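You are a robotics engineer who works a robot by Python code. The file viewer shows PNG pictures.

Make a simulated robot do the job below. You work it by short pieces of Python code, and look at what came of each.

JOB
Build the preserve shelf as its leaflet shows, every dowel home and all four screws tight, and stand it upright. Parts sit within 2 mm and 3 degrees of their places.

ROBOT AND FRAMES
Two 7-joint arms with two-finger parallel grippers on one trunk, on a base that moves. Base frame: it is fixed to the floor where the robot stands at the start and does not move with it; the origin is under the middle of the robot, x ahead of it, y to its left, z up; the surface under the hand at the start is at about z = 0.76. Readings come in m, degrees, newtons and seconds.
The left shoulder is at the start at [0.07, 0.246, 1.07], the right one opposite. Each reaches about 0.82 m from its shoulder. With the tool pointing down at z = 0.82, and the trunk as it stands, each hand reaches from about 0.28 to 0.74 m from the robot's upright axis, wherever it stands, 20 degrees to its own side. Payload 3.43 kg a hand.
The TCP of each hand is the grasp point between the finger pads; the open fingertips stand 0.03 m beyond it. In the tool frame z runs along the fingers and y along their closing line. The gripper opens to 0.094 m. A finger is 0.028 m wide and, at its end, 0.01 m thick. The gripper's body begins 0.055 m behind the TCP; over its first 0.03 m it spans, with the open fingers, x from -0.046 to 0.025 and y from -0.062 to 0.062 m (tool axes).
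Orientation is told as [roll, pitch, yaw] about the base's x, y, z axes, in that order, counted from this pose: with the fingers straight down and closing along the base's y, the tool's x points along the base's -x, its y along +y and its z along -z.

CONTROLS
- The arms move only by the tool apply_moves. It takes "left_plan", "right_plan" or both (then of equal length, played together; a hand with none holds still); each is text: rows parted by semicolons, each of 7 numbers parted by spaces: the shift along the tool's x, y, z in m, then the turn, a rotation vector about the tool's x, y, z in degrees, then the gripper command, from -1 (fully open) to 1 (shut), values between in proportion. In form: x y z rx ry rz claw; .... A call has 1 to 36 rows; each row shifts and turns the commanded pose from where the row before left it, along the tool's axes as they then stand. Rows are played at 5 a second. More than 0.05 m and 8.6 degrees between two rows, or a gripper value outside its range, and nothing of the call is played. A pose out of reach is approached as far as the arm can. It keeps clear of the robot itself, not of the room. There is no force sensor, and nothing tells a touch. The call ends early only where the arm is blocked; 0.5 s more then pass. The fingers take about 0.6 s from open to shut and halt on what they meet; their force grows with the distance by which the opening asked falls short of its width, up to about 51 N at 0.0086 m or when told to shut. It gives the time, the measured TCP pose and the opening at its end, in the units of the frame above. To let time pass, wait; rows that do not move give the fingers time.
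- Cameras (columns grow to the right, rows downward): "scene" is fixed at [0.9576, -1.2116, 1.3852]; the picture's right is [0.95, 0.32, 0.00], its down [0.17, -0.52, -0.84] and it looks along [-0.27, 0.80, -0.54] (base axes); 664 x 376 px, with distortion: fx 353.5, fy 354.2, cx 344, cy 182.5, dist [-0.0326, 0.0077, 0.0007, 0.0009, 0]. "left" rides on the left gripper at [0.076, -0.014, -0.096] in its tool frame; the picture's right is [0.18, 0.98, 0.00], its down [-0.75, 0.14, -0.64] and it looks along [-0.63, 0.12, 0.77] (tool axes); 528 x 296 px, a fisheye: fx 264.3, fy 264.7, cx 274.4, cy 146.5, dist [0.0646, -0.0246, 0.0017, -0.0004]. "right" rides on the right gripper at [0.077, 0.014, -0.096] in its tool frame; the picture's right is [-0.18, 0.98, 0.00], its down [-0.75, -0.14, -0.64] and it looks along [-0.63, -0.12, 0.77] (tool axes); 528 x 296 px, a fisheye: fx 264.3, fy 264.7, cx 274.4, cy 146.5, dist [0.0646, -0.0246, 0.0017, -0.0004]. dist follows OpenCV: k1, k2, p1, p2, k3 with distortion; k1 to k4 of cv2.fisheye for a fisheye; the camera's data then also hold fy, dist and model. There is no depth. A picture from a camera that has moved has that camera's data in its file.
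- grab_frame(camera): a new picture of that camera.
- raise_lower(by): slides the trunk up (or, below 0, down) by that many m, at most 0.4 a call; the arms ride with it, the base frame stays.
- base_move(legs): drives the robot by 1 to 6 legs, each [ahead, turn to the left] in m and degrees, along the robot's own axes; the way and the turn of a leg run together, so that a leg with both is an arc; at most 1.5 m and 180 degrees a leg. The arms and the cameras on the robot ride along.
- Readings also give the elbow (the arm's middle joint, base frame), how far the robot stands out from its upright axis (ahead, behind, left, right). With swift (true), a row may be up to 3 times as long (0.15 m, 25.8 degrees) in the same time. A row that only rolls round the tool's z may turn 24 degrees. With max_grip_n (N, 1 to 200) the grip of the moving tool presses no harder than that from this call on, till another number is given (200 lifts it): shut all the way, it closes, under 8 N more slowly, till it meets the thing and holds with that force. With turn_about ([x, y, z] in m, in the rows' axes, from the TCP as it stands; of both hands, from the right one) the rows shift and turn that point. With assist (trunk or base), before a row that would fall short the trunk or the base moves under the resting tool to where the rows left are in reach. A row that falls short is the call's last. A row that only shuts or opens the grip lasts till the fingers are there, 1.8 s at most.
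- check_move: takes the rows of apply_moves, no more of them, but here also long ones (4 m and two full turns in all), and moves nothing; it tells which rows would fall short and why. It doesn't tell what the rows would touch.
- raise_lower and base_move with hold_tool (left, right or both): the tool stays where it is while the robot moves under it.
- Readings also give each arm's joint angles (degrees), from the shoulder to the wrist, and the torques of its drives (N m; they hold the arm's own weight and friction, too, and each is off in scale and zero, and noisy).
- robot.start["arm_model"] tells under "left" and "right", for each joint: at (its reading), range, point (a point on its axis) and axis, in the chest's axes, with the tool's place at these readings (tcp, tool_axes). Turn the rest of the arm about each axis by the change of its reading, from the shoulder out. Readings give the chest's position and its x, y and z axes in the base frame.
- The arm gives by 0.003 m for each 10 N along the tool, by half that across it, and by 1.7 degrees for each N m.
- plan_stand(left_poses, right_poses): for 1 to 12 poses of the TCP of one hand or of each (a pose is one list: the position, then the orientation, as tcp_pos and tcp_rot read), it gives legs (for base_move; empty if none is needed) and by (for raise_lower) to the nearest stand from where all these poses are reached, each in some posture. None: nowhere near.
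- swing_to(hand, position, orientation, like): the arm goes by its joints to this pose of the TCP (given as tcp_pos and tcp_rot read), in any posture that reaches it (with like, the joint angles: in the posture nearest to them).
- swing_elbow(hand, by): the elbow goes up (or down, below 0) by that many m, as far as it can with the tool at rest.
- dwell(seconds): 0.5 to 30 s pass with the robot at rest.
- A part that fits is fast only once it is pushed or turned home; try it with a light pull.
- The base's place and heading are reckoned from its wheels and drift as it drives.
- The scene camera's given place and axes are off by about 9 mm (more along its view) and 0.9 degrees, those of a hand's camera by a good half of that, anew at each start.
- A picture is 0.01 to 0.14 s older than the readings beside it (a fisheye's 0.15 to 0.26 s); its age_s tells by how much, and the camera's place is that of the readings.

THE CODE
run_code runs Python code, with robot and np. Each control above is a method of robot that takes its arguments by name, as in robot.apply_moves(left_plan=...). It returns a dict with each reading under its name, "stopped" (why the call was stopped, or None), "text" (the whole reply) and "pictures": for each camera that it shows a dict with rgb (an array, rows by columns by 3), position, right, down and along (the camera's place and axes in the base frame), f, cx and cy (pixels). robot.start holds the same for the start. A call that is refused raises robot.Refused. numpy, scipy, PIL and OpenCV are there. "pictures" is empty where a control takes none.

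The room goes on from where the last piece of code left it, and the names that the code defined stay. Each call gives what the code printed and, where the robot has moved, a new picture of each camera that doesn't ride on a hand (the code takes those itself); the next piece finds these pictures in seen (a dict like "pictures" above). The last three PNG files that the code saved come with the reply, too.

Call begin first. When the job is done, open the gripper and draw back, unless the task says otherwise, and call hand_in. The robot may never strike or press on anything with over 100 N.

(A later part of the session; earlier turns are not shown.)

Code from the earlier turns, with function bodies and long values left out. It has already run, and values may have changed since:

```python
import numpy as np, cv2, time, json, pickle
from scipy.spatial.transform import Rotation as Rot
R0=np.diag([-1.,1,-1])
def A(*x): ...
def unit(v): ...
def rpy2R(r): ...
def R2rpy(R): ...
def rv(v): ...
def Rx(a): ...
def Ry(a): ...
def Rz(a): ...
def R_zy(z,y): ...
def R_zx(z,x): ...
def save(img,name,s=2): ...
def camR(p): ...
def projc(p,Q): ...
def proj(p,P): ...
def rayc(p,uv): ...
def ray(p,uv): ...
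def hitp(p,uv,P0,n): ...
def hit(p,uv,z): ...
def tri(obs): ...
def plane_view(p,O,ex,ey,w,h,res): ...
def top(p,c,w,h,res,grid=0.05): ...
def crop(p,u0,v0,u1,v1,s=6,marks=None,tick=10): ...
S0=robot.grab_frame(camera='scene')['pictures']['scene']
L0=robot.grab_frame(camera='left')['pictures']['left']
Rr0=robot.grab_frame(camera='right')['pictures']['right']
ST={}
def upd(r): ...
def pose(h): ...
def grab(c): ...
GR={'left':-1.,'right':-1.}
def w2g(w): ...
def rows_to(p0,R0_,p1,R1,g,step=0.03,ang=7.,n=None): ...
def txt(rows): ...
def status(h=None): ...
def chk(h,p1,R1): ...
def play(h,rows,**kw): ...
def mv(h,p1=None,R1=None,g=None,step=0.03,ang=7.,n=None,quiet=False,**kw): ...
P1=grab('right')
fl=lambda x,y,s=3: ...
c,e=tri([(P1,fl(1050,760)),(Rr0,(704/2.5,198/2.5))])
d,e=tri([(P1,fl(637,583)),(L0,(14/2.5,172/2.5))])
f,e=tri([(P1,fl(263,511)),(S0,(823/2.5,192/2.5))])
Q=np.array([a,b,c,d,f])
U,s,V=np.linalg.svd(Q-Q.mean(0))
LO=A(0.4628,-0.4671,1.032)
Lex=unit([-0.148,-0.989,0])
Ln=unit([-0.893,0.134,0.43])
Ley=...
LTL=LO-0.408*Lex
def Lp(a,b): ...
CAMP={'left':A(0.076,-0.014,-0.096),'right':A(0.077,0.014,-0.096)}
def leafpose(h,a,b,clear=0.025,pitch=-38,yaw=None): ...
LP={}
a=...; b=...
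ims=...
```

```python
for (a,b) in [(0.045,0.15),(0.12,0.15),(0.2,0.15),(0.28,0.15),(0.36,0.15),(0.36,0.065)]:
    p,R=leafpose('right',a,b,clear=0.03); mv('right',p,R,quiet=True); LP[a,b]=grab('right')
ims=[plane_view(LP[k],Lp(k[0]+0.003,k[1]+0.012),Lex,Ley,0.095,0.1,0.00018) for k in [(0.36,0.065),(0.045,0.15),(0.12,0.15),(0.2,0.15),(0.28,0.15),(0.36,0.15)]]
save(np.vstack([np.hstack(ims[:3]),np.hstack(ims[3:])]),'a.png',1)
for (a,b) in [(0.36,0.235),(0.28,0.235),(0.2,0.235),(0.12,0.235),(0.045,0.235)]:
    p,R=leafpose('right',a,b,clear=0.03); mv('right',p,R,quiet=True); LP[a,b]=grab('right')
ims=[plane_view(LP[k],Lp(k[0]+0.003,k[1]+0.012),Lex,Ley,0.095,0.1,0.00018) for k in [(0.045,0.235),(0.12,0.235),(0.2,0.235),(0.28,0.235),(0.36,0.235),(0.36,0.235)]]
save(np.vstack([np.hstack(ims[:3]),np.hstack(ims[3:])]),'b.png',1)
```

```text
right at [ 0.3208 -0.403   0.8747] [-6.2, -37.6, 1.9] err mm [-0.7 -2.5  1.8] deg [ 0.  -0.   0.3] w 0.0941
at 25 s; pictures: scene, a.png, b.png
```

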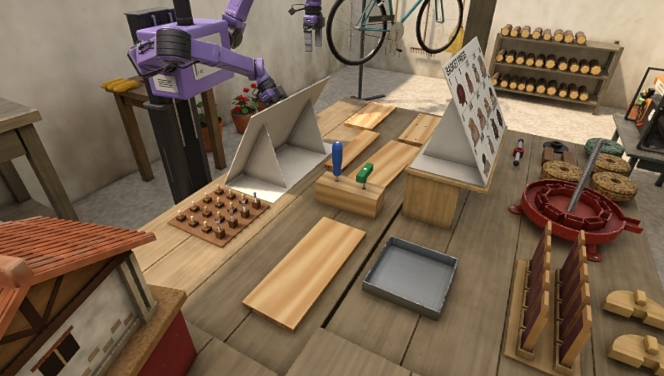

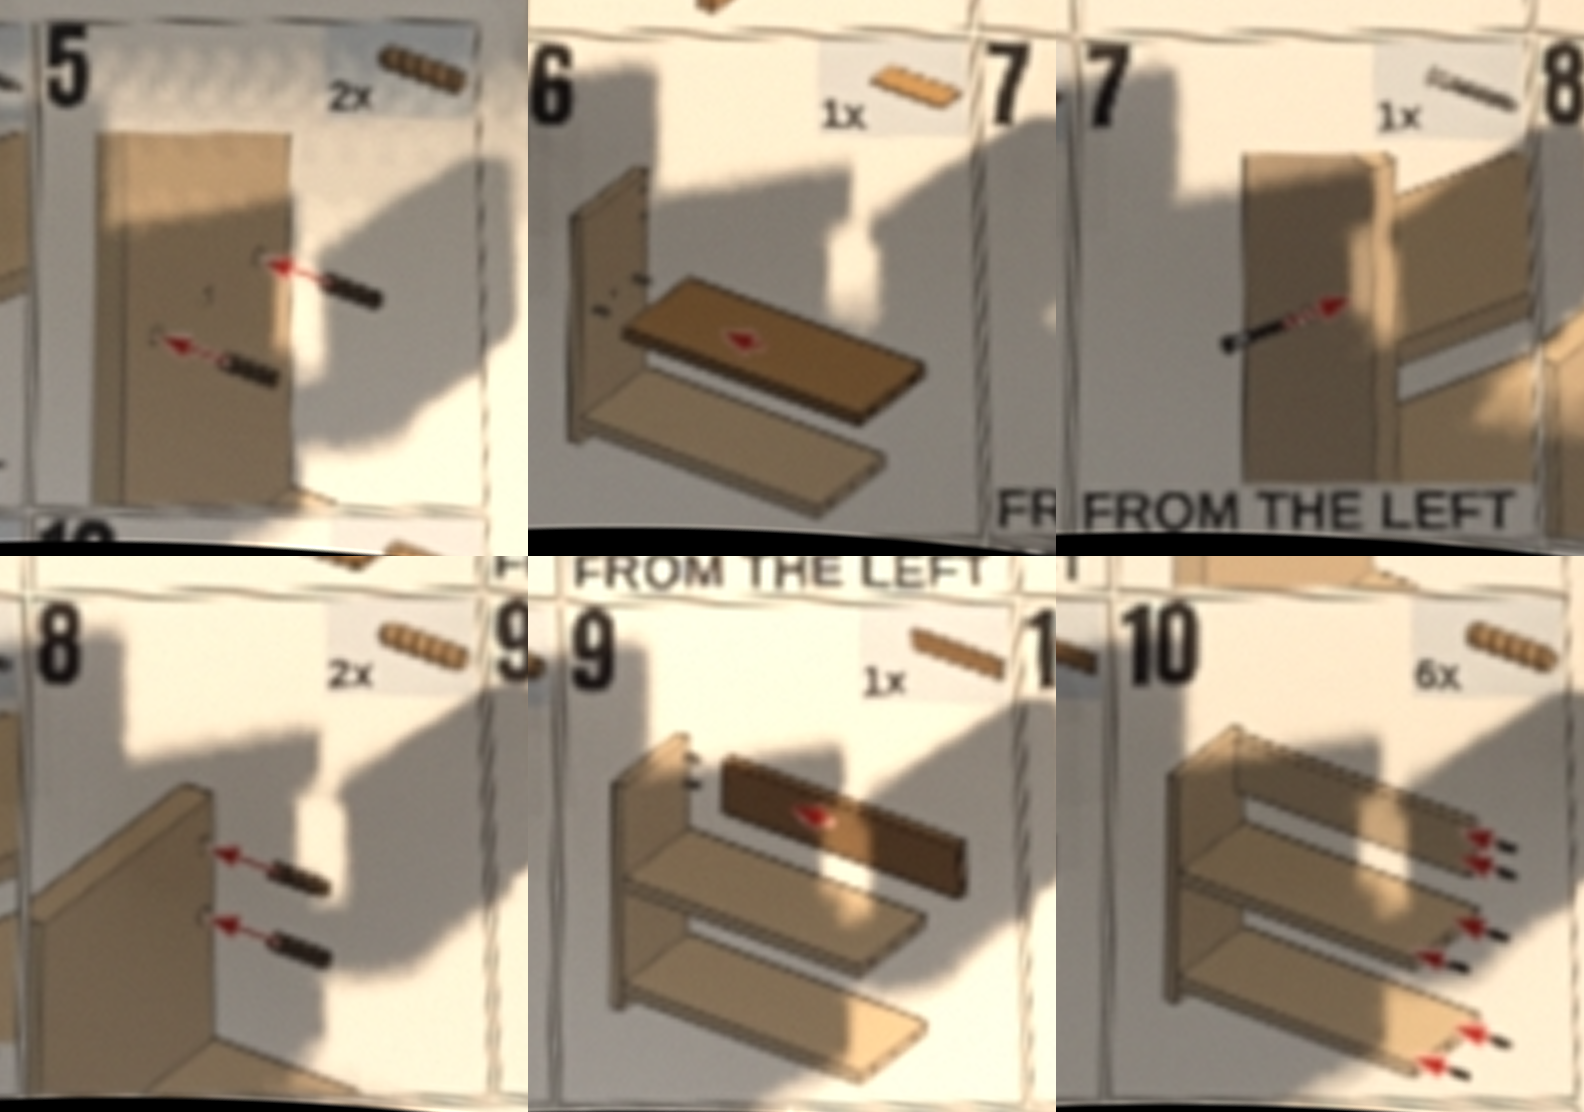

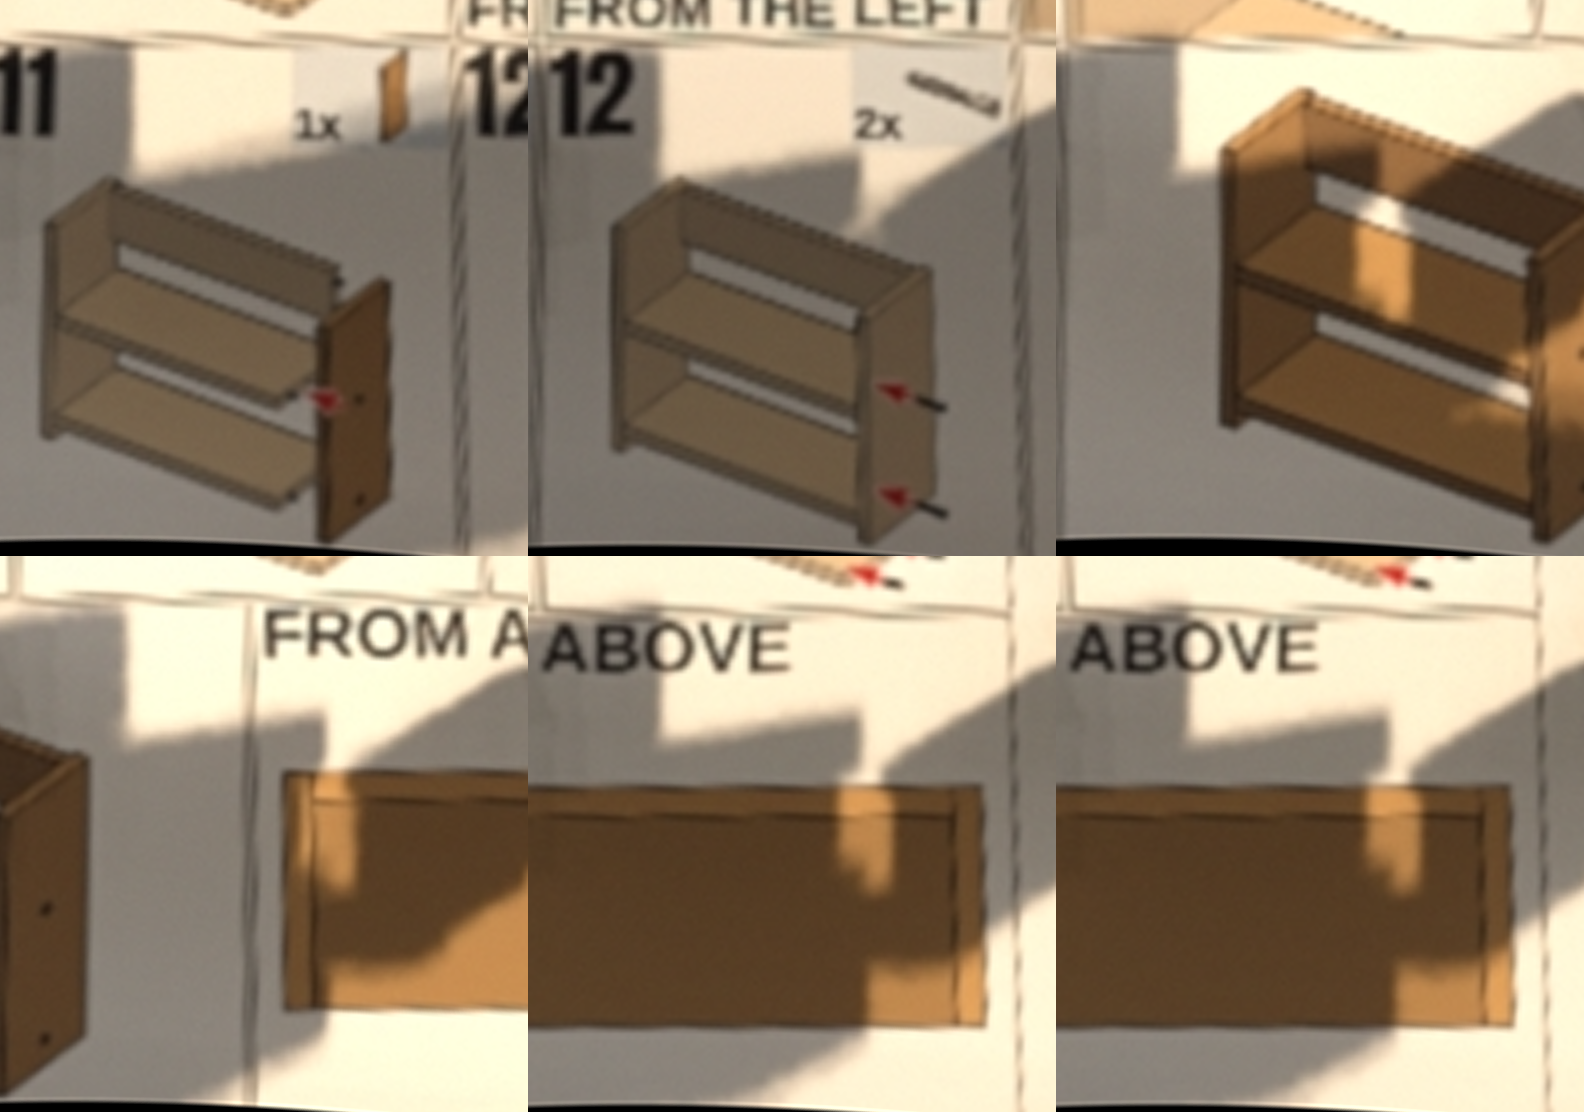

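```python
mv('right',[0.27,-0.15,1.05],[0,-20,0],quiet=True)
mv('right',[0.25,-0.4,1.10],[0,0,0],quiet=True)
mv('left',[0.27,0.30,1.0],[0,25,0])
Pa=grab('left'); save(Pa['rgb'][::-1,::-1],'a.png',2)
mv('left',[0.20,0.36,0.70],[0,0,0]) if False else None
Pb=grab('right'); save(Pb['rgb'][::-1,::-1],'b.png',2)
status()
```

```text
left at [0.2703 0.2978 1.0011] [-0.1, 25.1, 0.0] err mm [ 0.3 -2.2  1.1] deg [-0.1  0.1  0. ] w 0.0939
left [0.2703 0.2978 1.0011] [-0.1, 25.1, 0.0] w 0.0939 q [159.9, 25.9, 9.0, 103.3, 8.5, -104.8, 46.8] el [0.05, 0.3677, 1.3082]
right [ 0.2495 -0.3984  1.1008] [-0.1, 0.1, 0.2] w 0.0941 q [155.1, 78.4, 56.6, 107.7, -2.1, -155.5, 96.8] el [-0.0207, -0.5256, 1.137]
at 31 s; pictures: scene, a.png, b.png
```

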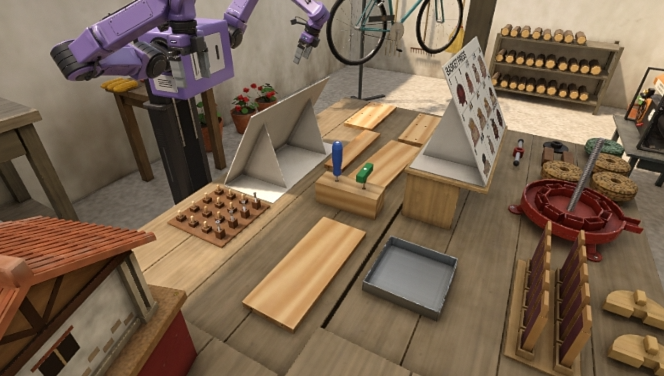

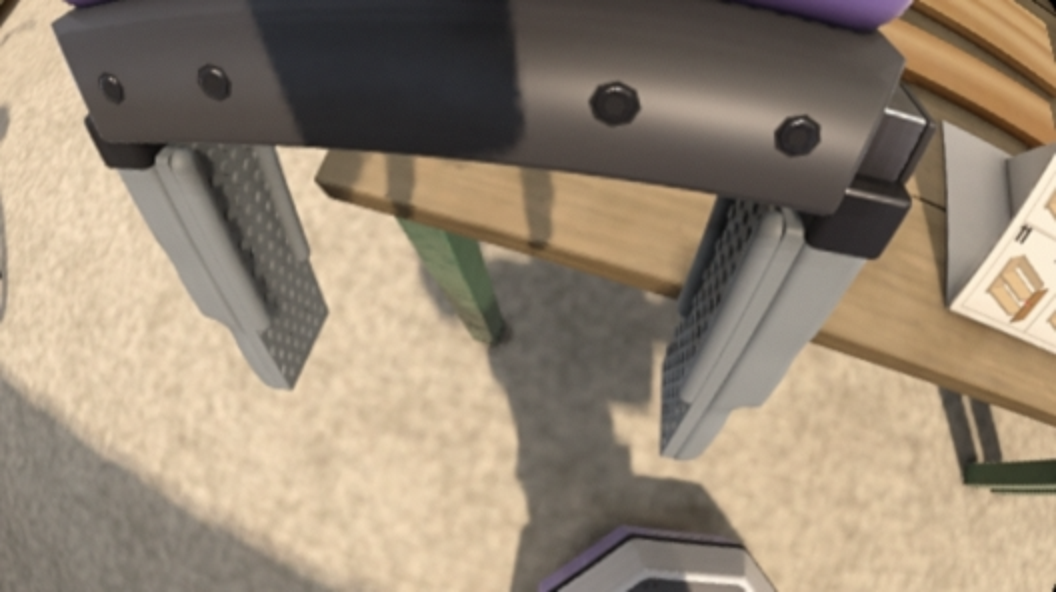

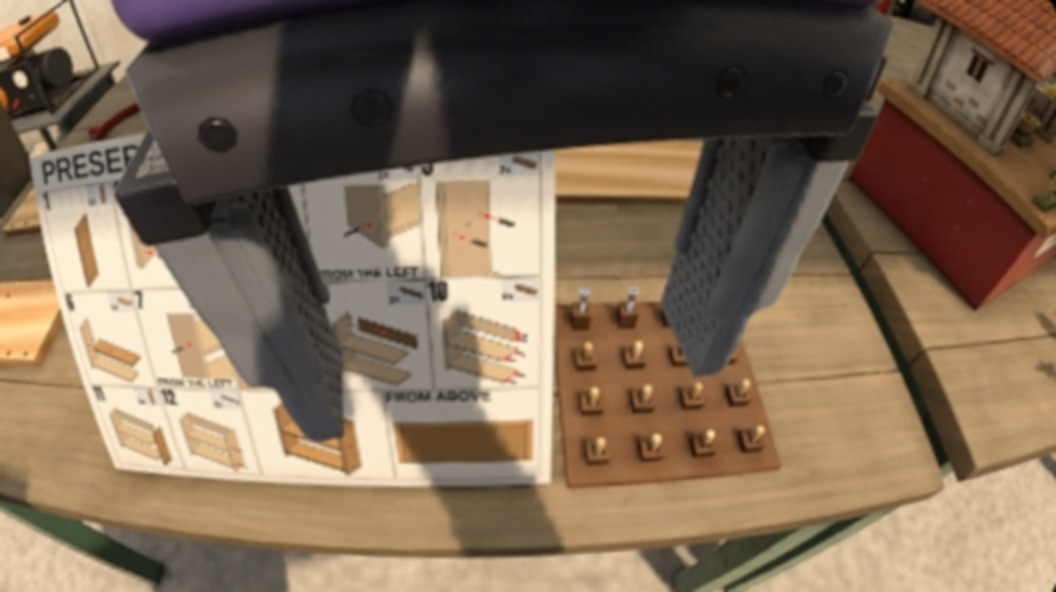

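```python
f2=lambda x,y:fl(x,y,2)
Tm=Rz(8.5)
for nm,p,uv,z in [('legL',Pa,(490,345),0),('legM',Pa,(970,480),0),('base',Pa,(630,530),0.25),('base',Pa,(745,545),0.25),('cornerL',Pa,(315,180),0.76),('edge',Pa,(815,335),0.76),('edge',Pa,(1050,420),0.76),('legR',Pb,(680,585),0),('legM',Pb,(160,580),0),('cornerR',Pb,(942,487),0.76),('edge',Pb,(500,550),0.76),('edge',Pb,(60,510),0.76),('fix',Pb,(779,467),0.765),('fix',Pb,(568,486),0.765),('house',Pb,(978,306),0.78),('house',Pb,(850,178),0.78)]:
    P=hit(p,f2(*uv),z); print(nm,P,Tm@P)
print(tri([(Pa,f2(970,480)),(Pb,f2(160,580))]))
for h,p in (('left',Pa),('right',Pb)):
    t,R=pose(h); print(R.T@(p['position']-t), R.T@camR(p))
```

```text
legL [0.4222 0.439  0.    ] [0.3527 0.4965 0.    ]
legM [ 0.2423 -0.7868  0.    ] [ 0.356  -0.7423  0.    ]
base [0.1166 0.13   0.25  ] [0.0961 0.1459 0.25  ]
base [ 0.1106 -0.0683  0.25  ] [ 0.1195 -0.0512  0.25  ]
cornerL [0.4129 0.5039 0.76  ] [0.3339 0.5594 0.76  ]
edge [0.3421 0.0995 0.76  ] [0.3237 0.149  0.76  ]
edge [ 0.2969 -0.1678  0.76  ] [ 0.3185 -0.1221  0.76  ]
legR [ 0.275  -0.7965  0.    ] [ 0.3897 -0.7471  0.    ]
legM [0.4413 0.4012 0.    ] [0.3772 0.462  0.    ]
cornerR [ 0.2049 -0.8441  0.76  ] [ 0.3274 -0.8046  0.76  ]
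edge [ 0.2718 -0.3996  0.76  ] [ 0.3279 -0.3551  0.76  ]
edge [0.3397 0.037  0.76  ] [0.3305 0.0868 0.76  ]
fix [ 0.2838 -0.6613  0.765 ] [ 0.3785 -0.6121  0.765 ]
fix [ 0.314  -0.4657  0.765 ] [ 0.3794 -0.4142  0.765 ]
house [ 0.3883 -1.0621  0.78  ] [ 0.5411 -0.993   0.78  ]
house [ 0.6534 -1.0071  0.78  ] [ 0.7951 -0.8994  0.78  ]
(array([ 0.2592, -0.084 ,  0.7399]), [array([-2.4,  9.4]), array([ 0.8, -8.7])])
[ 0.0758 -0.012  -0.0988] [[ 0.1838 -0.753  -0.6319]
 [ 0.983   0.1403  0.1187]
 [-0.0008 -0.6429  0.7659]]
[ 0.0764  0.0129 -0.0968] [[-0.1842 -0.7544 -0.6301]
 [ 0.9829 -0.1418 -0.1175]
 [-0.0007 -0.6409  0.7676]]
at 31 s; pictures: none, as the robot has not moved
```

```python
for i in range(3):
    r=upd(robot.dwell(seconds=0.5)); pl=grab('left'); pr=grab('right')
    print(ST['left_tcp_pos'],ST['left_tcp_rot'],pl['position'],'|',ST['right_tcp_pos'],ST['right_tcp_rot'],pr['position'],ST['chest position'],ST['robot x, y, heading'])
for i in range(5):
    r=upd(robot.apply_moves(left_plan='0 0 0 0 0 0 -1')); pl=grab('left'); pr=grab('right')
    print(ST['left_tcp_pos'],ST['left_tcp_rot'],pl['position'],'|',ST['right_tcp_pos'],ST['right_tcp_rot'],pr['position'],ST['chest position'],ST['robot x, y, heading'])
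print(r['text']); print(r['pictures'].keys())
```

```text
[0.2701, 0.2977, 1.0009] [0.0, 25.1, 0.0] [0.2436 0.2857 1.1224] | [0.2495, -0.3983, 1.1007] [-0.1, 0.1, 0.2] [ 0.1732 -0.3856  1.1977] [-0.139, -0.0002, 1.0691] [-0.139, -0.0012, -0.1]
[0.2702, 0.2977, 1.001] [0.0, 25.1, 0.0] [0.2436 0.2857 1.1225] | [0.2495, -0.3983, 1.1007] [-0.1, 0.1, 0.2] [ 0.1733 -0.3856  1.1977] [-0.139, -0.0001, 1.0691] [-0.139, -0.0012, -0.1]
[0.2702, 0.2977, 1.001] [0.0, 25.1, 0.0] [0.2436 0.2857 1.1225] | [0.2495, -0.3983, 1.1007] [-0.1, 0.1, 0.2] [ 0.1733 -0.3856  1.1977] [-0.139, -0.0001, 1.0691] [-0.139, -0.0012, -0.1]
[0.2702, 0.2977, 1.001] [0.0, 25.1, 0.0] [0.2436 0.2857 1.1225] | [0.2495, -0.3983, 1.1008] [-0.1, 0.1, 0.2] [ 0.1733 -0.3856  1.1977] [-0.139, -0.0001, 1.0691] [-0.139, -0.0012, -0.1]
[0.2702, 0.2977, 1.001] [0.0, 25.1, 0.0] [0.2436 0.2857 1.1225] | [0.2495, -0.3983, 1.1008] [-0.1, 0.1, 0.2] [ 0.1733 -0.3856  1.1977] [-0.139, -0.0001, 1.0691] [-0.139, -0.0012, -0.1]
[0.2702, 0.2977, 1.001] [0.0, 25.1, 0.0] [0.2436 0.2857 1.1225] | [0.2495, -0.3983, 1.1008] [-0.1, 0.1, 0.2] [ 0.1733 -0.3856  1.1977] [-0.139, -0.0001, 1.0691] [-0.139, -0.0012, -0.1]
[0.2702, 0.2977, 1.001] [0.0, 25.1, 0.0] [0.2436 0.2857 1.1225] | [0.2495, -0.3983, 1.1008] [-0.1, 0.1, 0.2] [ 0.1733 -0.3856  1.1977] [-0.139, -0.0001, 1.0691] [-0.139, -0.0012, -0.1]
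[0.2702, 0.2977, 1.001] [0.0, 25.1, 0.0] [0.2436 0.2857 1.1225] | [0.2495, -0.3983, 1.1007] [-0.1, 0.1, 0.2] [ 0.1733 -0.3856  1.1977] [-0.139, -0.0001, 1.0691] [-0.139, -0.0012, -0.1]
clock: 34.2
left_tcp_pos: [0.2702, 0.2977, 1.001]
left_tcp_rot: [0.0, 25.1, 0.0]
left_width: 0.0939
left_joint angles: [159.9, 25.8, 9.0, 103.3, 8.5, -104.8, 46.9]
left_joint torques: [12.12, -3.76, 5.68, -4.58, 0.0, -0.13, 0.05]
left_elbow: [0.05, 0.3677, 1.3082]
right_tcp_pos: [0.2495, -0.3983, 1.1007]
right_tcp_rot: [-0.1, 0.1, 0.2]
right_width: 0.0941
right_joint angles: [155.1, 78.4, 56.5, 107.7, -2.1, -155.5, 96.8]
right_joint torques: [7.75, -10.23, 7.9, -2.3, -0.2, -0.01, 0.0]
right_elbow: [-0.0207, -0.5256, 1.137]
left joints allow a turn about the tool's z of: [290.0, -160.0]
trunk travel left (down, up): [-0.65, 0.19]
robot x, y, heading: [-0.139, -0.0012, -0.1]
stands out: [0.552, 0.272, 0.438, 0.594]
chest position: [-0.139, -0.0001, 1.0691]
chest axes: [[1.0, -0.0023, -0.0001], [0.0023, 1.0, 0.0001], [0.0001, -0.0001, 1.0]]
dict_keys([])
at 34 s; pictures: scene
```

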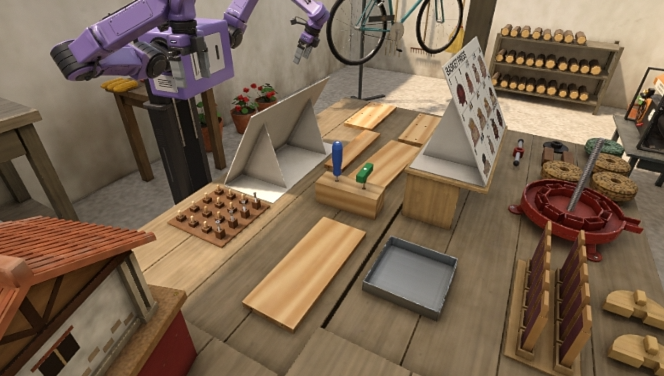

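```python
mv('left',[0.27,0.30,1.13],[0,0,0],quiet=True); mv('right',[0.27,-0.35,1.14],[0,0,0],quiet=True)
r=upd(robot.base_move(legs=[[0,33.7],[0.24,0],[0,-42.2]])); print(r['stopped']); upd(robot.dwell(seconds=1)); print(ST['robot x, y, heading']); status()
Pa=grab('left'); Pb=grab('right')
save(np.vstack([Pa['rgb'][::-1,::-1],Pb['rgb'][::-1,::-1]]),'a.png',2)
```

```text
None
[0.0649, 0.129, -8.7]
left [0.5143 0.3694 1.1297] [-0.1, -0.3, -8.8] w 0.0939 q [170.1, 53.8, 36.2, 106.0, -6.4, -122.6, 76.7] el [0.2583, 0.5761, 1.249]
right [ 0.4178 -0.2769  1.1393] [0.1, -0.2, -8.7] w 0.0941 q [153.6, 66.4, 58.7, 101.9, -0.9, -147.9, 94.8] el [0.1326, -0.3874, 1.19]
at 44 s; pictures: scene, a.png
```

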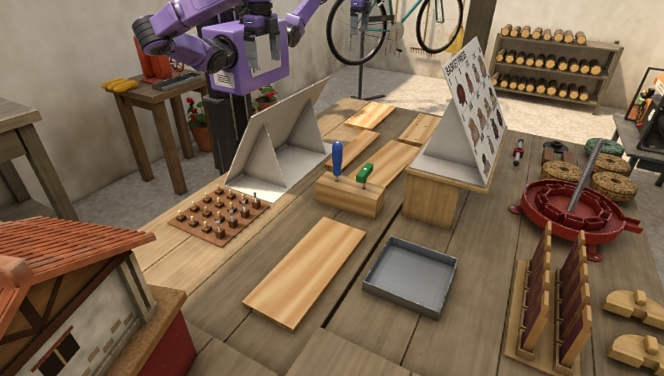

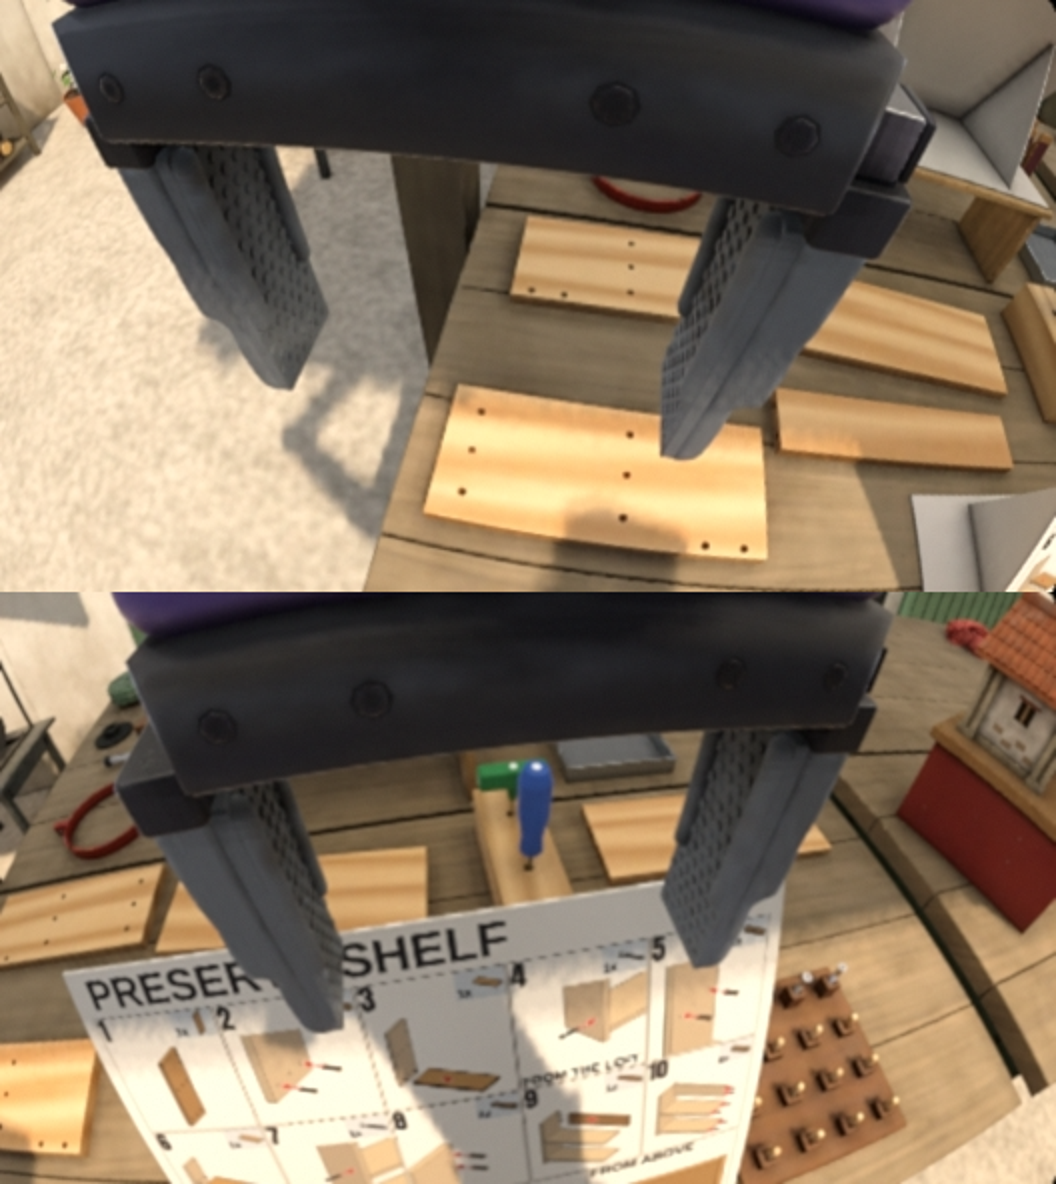

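```python
lib4 = r'''
W={'R':Rz(8.5),'t':np.zeros(3)}
def o2w(p,R=None): return (W['R']@A(p)+W['t']) if R is None else (W['R']@A(p)+W['t'],W['R']@R)
def w2o(p,R=None): return W['R'].T@(A(p)-W['t']) if R is None else (W['R'].T@(A(p)-W['t']),W['R'].T@R)
def pose(h): return o2w(ST[h+'_tcp_pos'],rpy2R(ST[h+'_tcp_rot']))
CMD={}
HE={'left':np.zeros(6),'right':np.zeros(6),'scene':np.zeros(6)}
def setcam(p,c,R):
    p['position']=c; p['right'],p['down'],p['along']=R[:,0],R[:,1],R[:,2]; return p
def corr(p,he=None):
    he=HE[p['cam']] if he is None else he
    c,R=p['raw']; return setcam(p,c+R@he[:3],R@rv(he[3:]))
def grab(c):
    r=robot.grab_frame(camera=c); p=dict(r['pictures'][c]); p['cam']=c
    p['raw']=o2w(p['position'],camR(p))
    if c!='scene':
        p['tcp']=pose(c); p['cmd']=CMD.get(c); p['q']=ST[c+'_joint angles']; p['w']=ST[c+'_width']
        p['chest']=(ST['chest position'],ST['chest axes'])
    return corr(p)
def sync(h): CMD[h]=pose(h)
def asR(R1):
    R1=np.array(R1,float); return rpy2R(R1) if R1.shape==(3,) else R1
def report(h):
    p,R=pose(h); p1,R1=CMD[h]; e=(p-p1)*1000; ea=Rot.from_matrix(R@R1.T).as_rotvec(degrees=True)
    print(h,'at',p,np.round(R2rpy(R),1),'err mm',np.round(e,1),'deg',np.round(ea,1),'w',ST[h+'_width'])
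def mv(h,p1=None,R1=None,g=None,step=0.03,ang=7.,n=None,quiet=True,hold=0,**kw):
    p0,Ra=CMD[h]
    p1=p0 if p1 is None else A(p1)
    R1=Ra if R1 is None else asR(R1)
    if g is not None: GR[h]=g
    r=play(h,rows_to(p0,Ra,p1,R1,GR[h],step,ang,n)+[[0]*6+[GR[h]]]*hold,**kw)
    CMD[h]=(p1,R1)
    if not quiet or r['stopped'] or np.linalg.norm(pose(h)[0]-p1)>0.005: report(h)
    if r['stopped']: sync(h); raise RuntimeError('stopped: '+str(r['stopped']))
    return r
def chk(h,p1,R1):
    p0,Ra=CMD[h]; r=robot.check_move(**{h+'_plan':txt(rows_to(p0,Ra,p1,asR(R1),GR[h],n=1))}); return r['text']
def status(h=None):
    for k in ([h] if h else ['left','right']):
        p,R=pose(k); print(k,p,np.round(R2rpy(R),1),'w',ST[k+'_width'],'q',ST[k+'_joint angles'],'el',o2w(ST[k+'_elbow']))
    print('chest',o2w(ST['chest position']),'base',ST['robot x, y, heading'])
def flipped(p): return p['rgb'][::-1,::-1]
CAMP={'left':A(0.076,-0.014,-0.096),'right':A(0.077,0.014,-0.096)}
def lookpose(h,T,R,d,off=22.,side=0.):
    "TCP pose with target T at distance d, off degrees above the optical axis"
    R=asR(R); al=unit([-0.631,0.118 if h=='left' else -0.118,0.767]); rt=unit([0.184 if h=='left' else -0.184,0.983,0]); dn=np.cross(al,rt)
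    v=unit(al*np.cos(np.radians(off))-dn*np.sin(np.radians(off))+rt*np.tan(np.radians(side)))
    return A(T)-R@(CAMP[h]+v*d),R
'''
open('lib4.py','w').write(lib4); exec(lib4)
sync('left'); sync('right')
Pa=grab('left')
HA0=hit(Pa,[f2(*x) for x in [(481,411),(472,450),(462,491),(630,434),(626,475),(623,518),(705,546),(744,549)]],0.776); print(HA0)
save(top(Pa,[0.62,0.3,0.776],0.7,0.6,0.0006),'a.png',1)
CAL={'left':[],'right':[]}
TA=HA0.mean(0)
for rr,d,off,side in [([0,0,0],0.3,15,0),([0,0,0],0.22,20,0),([0,0,25],0.24,20,0),([0,0,50],0.24,18,0),([0,0,85],0.26,8,0),([0,15,60],0.26,8,0),([15,0,20],0.25,22,0),([-20,0,0],0.25,22,0),([0,-20,0],0.25,22,0),([0,20,0],0.25,22,0),([0,0,-30],0.25,20,0),([0,0,-60],0.27,15,0)]:
    p,R=lookpose('left',TA,rr,d,off,side); print(rr,p)
```

```text
[[0.6063 0.492  0.776 ]
 [0.5652 0.4918 0.776 ]
 [0.5248 0.4921 0.776 ]
 [0.606  0.3492 0.776 ]
 [0.5642 0.3503 0.776 ]
 [0.5235 0.35   0.776 ]
 [0.506  0.2753 0.776 ]
 [0.506  0.2386 0.776 ]]
[0, 0, 0] [0.5019 0.3707 0.9521]
[0, 0, 0] [0.5525 0.3801 0.8868]
[0, 0, 25] [0.5467 0.3771 0.9056]
[0, 0, 50] [0.5443 0.3691 0.9026]
[0, 0, 85] [0.5563 0.32   0.9007]
[0, 15, 60] [0.5476 0.3527 0.9117]
[15, 0, 20] [0.5632 0.3454 0.913 ]
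[-20, 0, 0] [0.5506 0.4283 0.9094]
[0, -20, 0] [0.502  0.3798 0.9094]
[0, 20, 0] [0.5991 0.3798 0.9092]
[0, 0, -30] [0.5427 0.3824 0.915 ]
[0, 0, -60] [0.5263 0.4075 0.9248]
at 44 s; pictures: a.png
```

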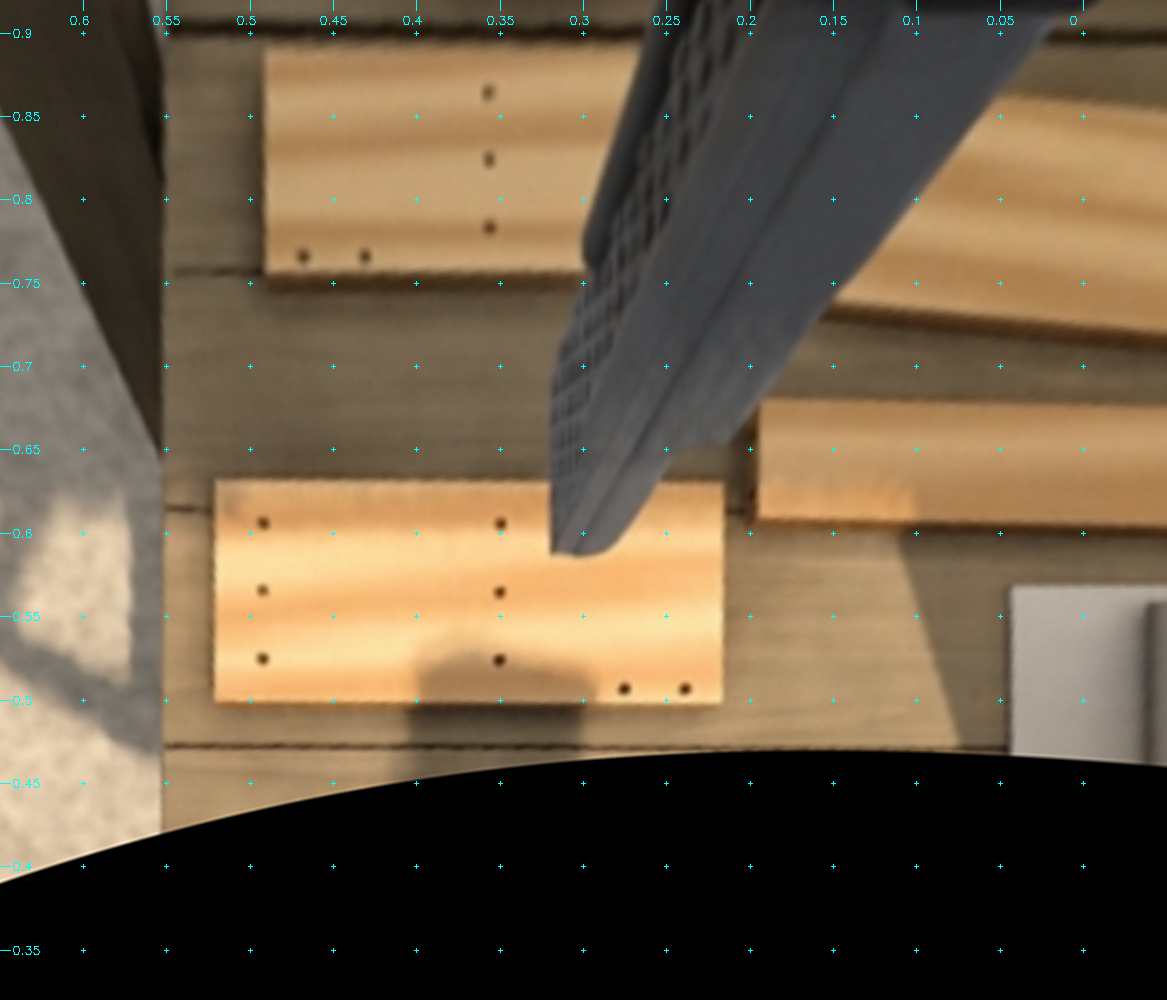

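```python
def calrun(h,T,lst):
    for rr,d,off,side in lst:
        p,R=lookpose(h,T,rr,d,off,side); mv(h,p,R,hold=2); P=grab(h); CAL[h].append(P)
        c,Rc=P['raw']
        print(rr,'tcp-cmd',np.round((P['tcp'][0]-p)*1000,1),np.round(Rot.from_matrix(P['tcp'][1]@R.T).as_rotvec(degrees=True),2),'cam-cmd',np.round((c-p-R@CAMP[h])*1000,1),'cam in tcp',np.round(P['tcp'][1].T@(c-P['tcp'][0])*1000,1),ST['chest position'][2])
calrun('left',TA,[([0,0,0],0.3,15,0),([0,0,0],0.22,20,0),([0,0,25],0.24,20,0),([0,0,50],0.24,18,0),([0,0,85],0.26,8,0),([0,15,60],0.26,8,0),([15,0,20],0.25,22,0),([-20,0,0],0.25,22,0),([0,-20,0],0.25,22,0),([0,20,0],0.25,22,0),([0,0,-30],0.25,20,0),([0,0,-60],0.27,15,0)])
ims=[flipped(p) for p in CAL['left']]
save(np.vstack([np.hstack(ims[i:i+3]) for i in range(0,12,3)]),'a.png',1)
```

```text
[0, 0, 0] tcp-cmd [ 0.1 -2.3 -0.9] [ 0.1  0.3 -0.2] cam-cmd [ 0.5 -2.2  1.1] cam in tcp [ 76.1 -13.9 -97.6] 1.0698
[0, 0, 0] tcp-cmd [-0.3 -2.2  0.2] [ 0.   0.3 -0.1] cam-cmd [-1.4 -0.8  1.6] cam in tcp [ 77.6 -12.8 -97. ] 1.0699
[0, 0, 25] tcp-cmd [-0.1 -0.9 -0.2] [ 0.09  0.04 -0.2 ] cam-cmd [-1.7 -1.4  1.7] cam in tcp [ 77.7 -13.9 -97.9] 1.0701
[0, 0, 50] tcp-cmd [-1.7 -0.4  0.3] [ 0.   0.  -0.1] cam-cmd [ 1.5 -0.6  2.6] cam in tcp [ 74.1 -16.7 -98.3] 1.0703
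[0, 0, 85] tcp-cmd [-0.5 -1.3  1.3] [-0.27  0.32  0.1 ] cam-cmd [1.1 0.1 2.1] cam in tcp [ 75.  -14.9 -96.5] 1.0701
[0, 15, 60] tcp-cmd [-1.1 -0.3  0.2] [0.05 0.08 0.07] cam-cmd [0.4 0.5 2.1] cam in tcp [ 75.1 -14.7 -98.2] 1.0699
[15, 0, 20] tcp-cmd [ 0.  -1.   0.3] [-0.16  0.15  0.  ] cam-cmd [ 0.8  0.3 -0.2] cam in tcp [ 75.1 -13.5 -95. ] 1.0696
[-20, 0, 0] tcp-cmd [-0.3 -0.5 -0.3] [-0.2  0.1  0.1] cam-cmd [ 0.2 -0.7  1.8] cam in tcp [ 75.6 -15.1 -97.8] 1.0696
[0, -20, 0] tcp-cmd [ 1.  -0.8  1.2] [-0.09  0.2   0.27] cam-cmd [ 1.8 -0.2  1.2] cam in tcp [ 75.7 -13.1 -95.4] 1.0724
[0, 20, 0] tcp-cmd [-1.1 -0.6 -0.2] [-0.09  0.2   0.13] cam-cmd [-0.5  1.   1.5] cam in tcp [ 76.4 -12.5 -97.5] 1.0705
[0, 0, -30] tcp-cmd [-0.9 -0.4  0.6] [-0.22  0.01  0.2 ] cam-cmd [ 0.1 -0.7  0.9] cam in tcp [ 74.9 -13.9 -96.4] 1.0689
[0, 0, -60] tcp-cmd [-1.1 -0.6  0.7] [-0.27  0.07 -0.  ] cam-cmd [-0.9  1.1  0.5] cam in tcp [ 77.  -13.3 -96. ] 1.0698
at 64 s; pictures: scene, a.png
```

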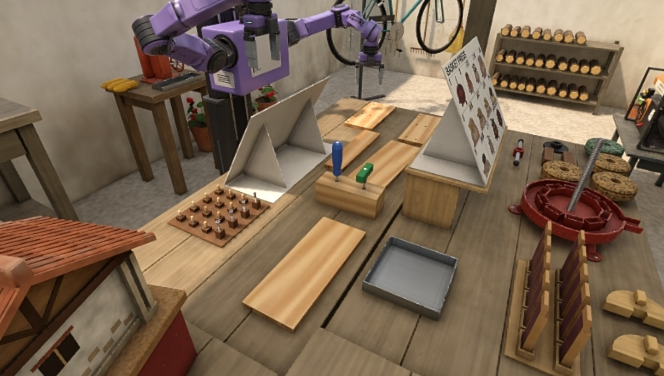

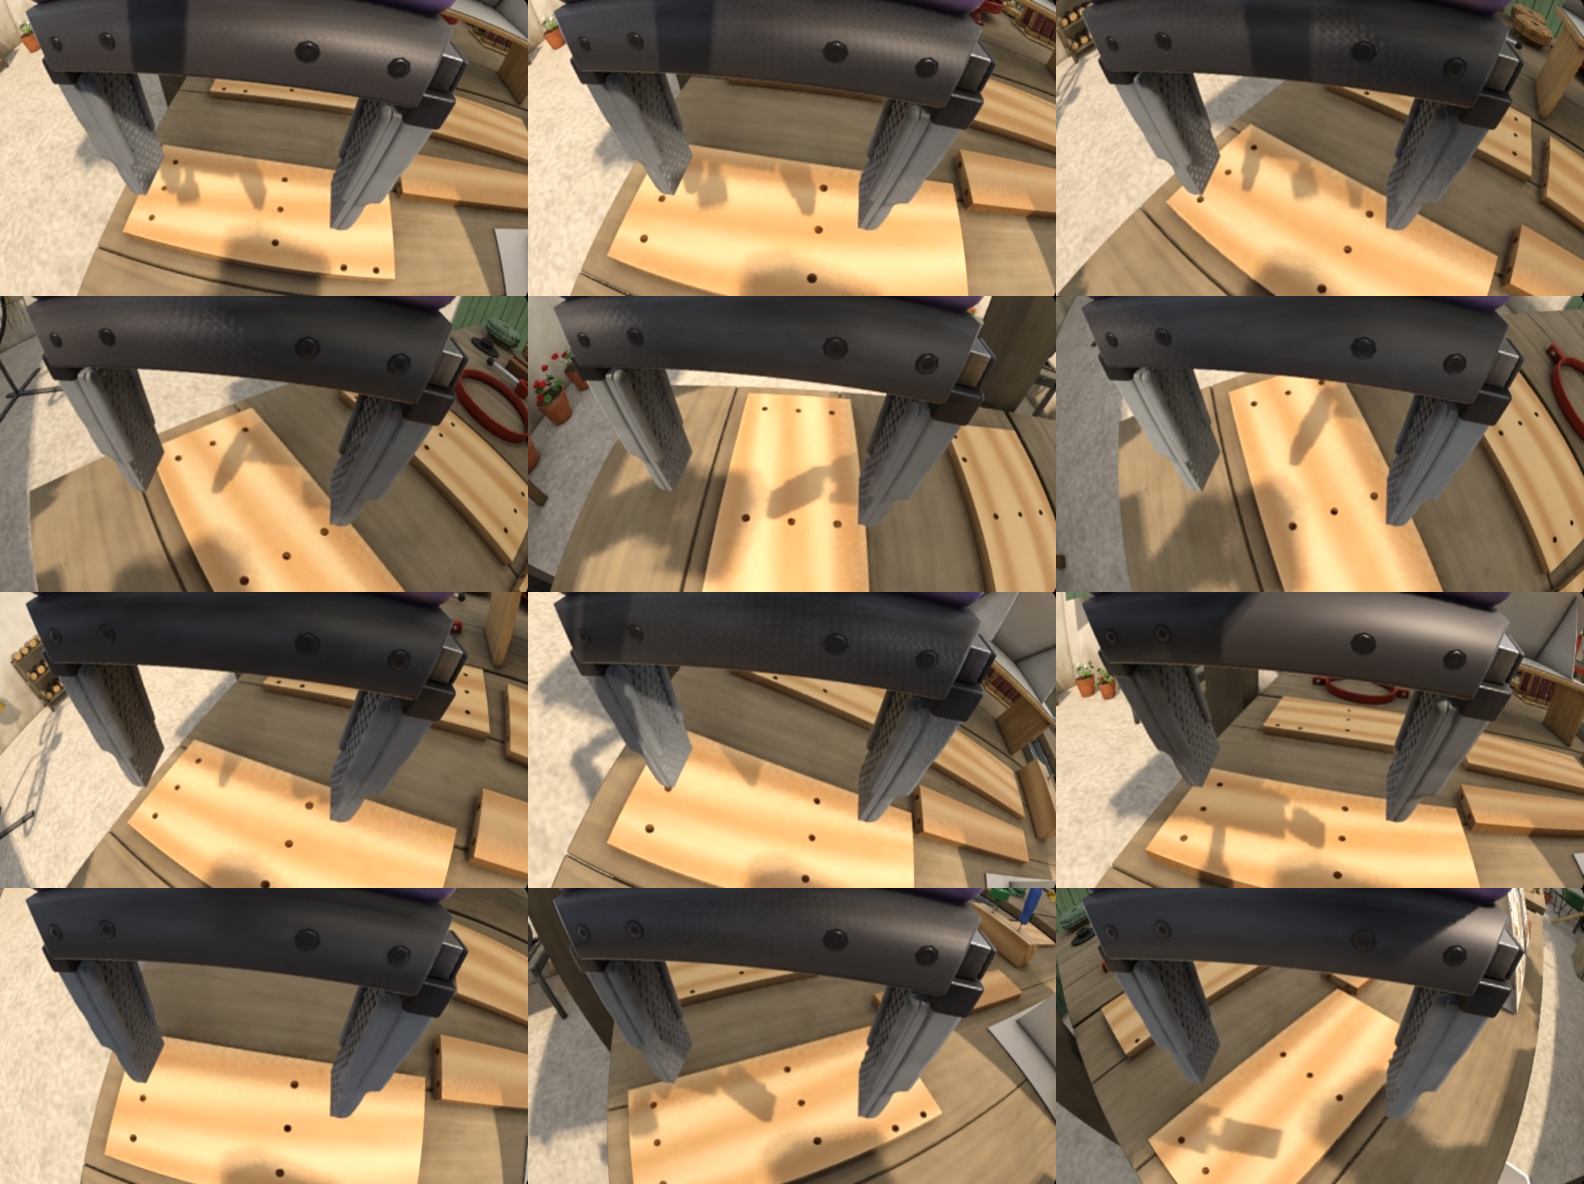

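```python
lib5 = r'''
from scipy import ndimage as ndi
def basis(n):
    n=unit(n); a=np.cross(n,[0,1,0]) if abs(n[1])<0.9 else np.cross(n,[1,0,0]); a=unit(a); return a,np.cross(n,a)
def find_hole(p,P,n=(0,0,1),r=0.004,search=0.008,res=0.0002,dark=True,ret=False,radii=None):
    "circle of radius about r near P in plane with normal n; gives point, radius, score"
    P=A(P); ex,ey=basis(n); sz=2*(search+r*2.0)
    uv=proj(p,P)
    if not(6<uv[0]<522 and 5<uv[1]<290): return None
    im=plane_view(p,P,ex,ey,sz,sz,res).astype(np.float32)
    g=np.log(im[...,0]*0.5+im[...,1]*0.5+8); g=g if dark else -g
    N=g.shape[0]; c0=(N-1)/2
    rr=r/res; k=int(rr*1.8); yy,xx=np.mgrid[-k:k+1,-k:k+1]; d=np.hypot(xx,yy)
    ker=((d>rr*1.15)&(d<rr*1.75))/1.; ker/=ker.sum(); inn=(d<rr*0.9)/1.; ker-=inn/inn.sum()
    sc=cv2.filter2D(g,-1,ker.astype(np.float32)); yy,xx=np.mgrid[:N,:N]; sc[np.hypot(xx-c0,yy-c0)>search/res]=-9
    cy,cx=np.unravel_index(sc.argmax(),sc.shape); s0=sc.max(); cx=float(cx); cy=float(cy)
    lin=np.exp(g) if dark else -np.exp(-g)
    lin=ndi.gaussian_filter(lin,1.0)
    th=np.linspace(0,2*np.pi,48,endpoint=False); rs=np.arange(rr*0.45,rr*1.6,0.25); R_=rr
    for it in range(3):
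        prof=ndi.map_coordinates(lin,[cy+np.outer(np.sin(th),rs),cx+np.outer(np.cos(th),rs)],order=1,mode='nearest')
        gr=np.gradient(prof,axis=1); gr=np.maximum(gr-0.5*gr.max(1,keepdims=True),0); re=(gr*rs).sum(1)/(gr.sum(1)+1e-9)
        M=np.c_[np.cos(th),np.sin(th),np.ones_like(th)]; w=np.ones(len(th))
        for j in range(6):
            x=np.linalg.lstsq(M*w[:,None],re*w,rcond=None)[0]; e=re-M@x; w=1/np.sqrt(1+(e*res/0.0002)**2)
        cx+=x[0]; cy+=x[1]; R_=x[2]
    Q=P+(cx-c0)*res*ex+(cy-c0)*res*ey
    out={'P':Q,'uv':proj(p,Q),'r':R_*res,'s':float(s0),'e':float(np.sqrt(np.mean(e**2))*res)}
    if ret:
        v=cv2.resize(im.astype(np.uint8),None,fx=2,fy=2); cv2.circle(v,(int((cx*2+.5)*16),int((cy*2+.5)*16)),int(R_*32),(0,255,0),1,cv2.LINE_AA,4); out['im']=v
    return out
def mosaic(ims,n):
    h=max(i.shape[0] for i in ims); w=max(i.shape[1] for i in ims)
    ims=[np.pad(i,((0,h-i.shape[0]),(0,w-i.shape[1]),(0,0))) for i in ims]; ims+= [np.zeros_like(ims[0])]*(-len(ims)%n)
    return np.vstack([np.hstack(ims[i:i+n]) for i in range(0,len(ims),n)])
'''
open('lib5.py','w').write(lib5); exec(lib5)
HB0=A([[0.766,0.468,.776],[0.766,0.431,.776],[0.783,0.356,.776],[0.824,0.356,.776],[0.864,0.357,.776]])
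PTS=np.vstack([HA0,HB0])
OBS={'left':[]}; ims=[]
for i,p in enumerate(CAL['left']):
    for j,P in enumerate(PTS[:8]):
        o=find_hole(p,P,search=0.012,ret=True)
        if o and o['s']>0.35 and o['e']<0.0005 and 0.003<o['r']<0.005:
            OBS['left'].append((i,j,o['uv'])); v=o['im']; cv2.putText(v,'%d %d %.1f'%(i,j,o['r']*1000),(2,14),0,0.6,(0,0,255),2); ims.append(cv2.resize(v,None,fx=.4,fy=.4,interpolation=cv2.INTER_AREA))
print(len(ims)); save(mosaic(ims,10),'a.png',1)
```

```text
67
at 64 s; pictures: a.png
```

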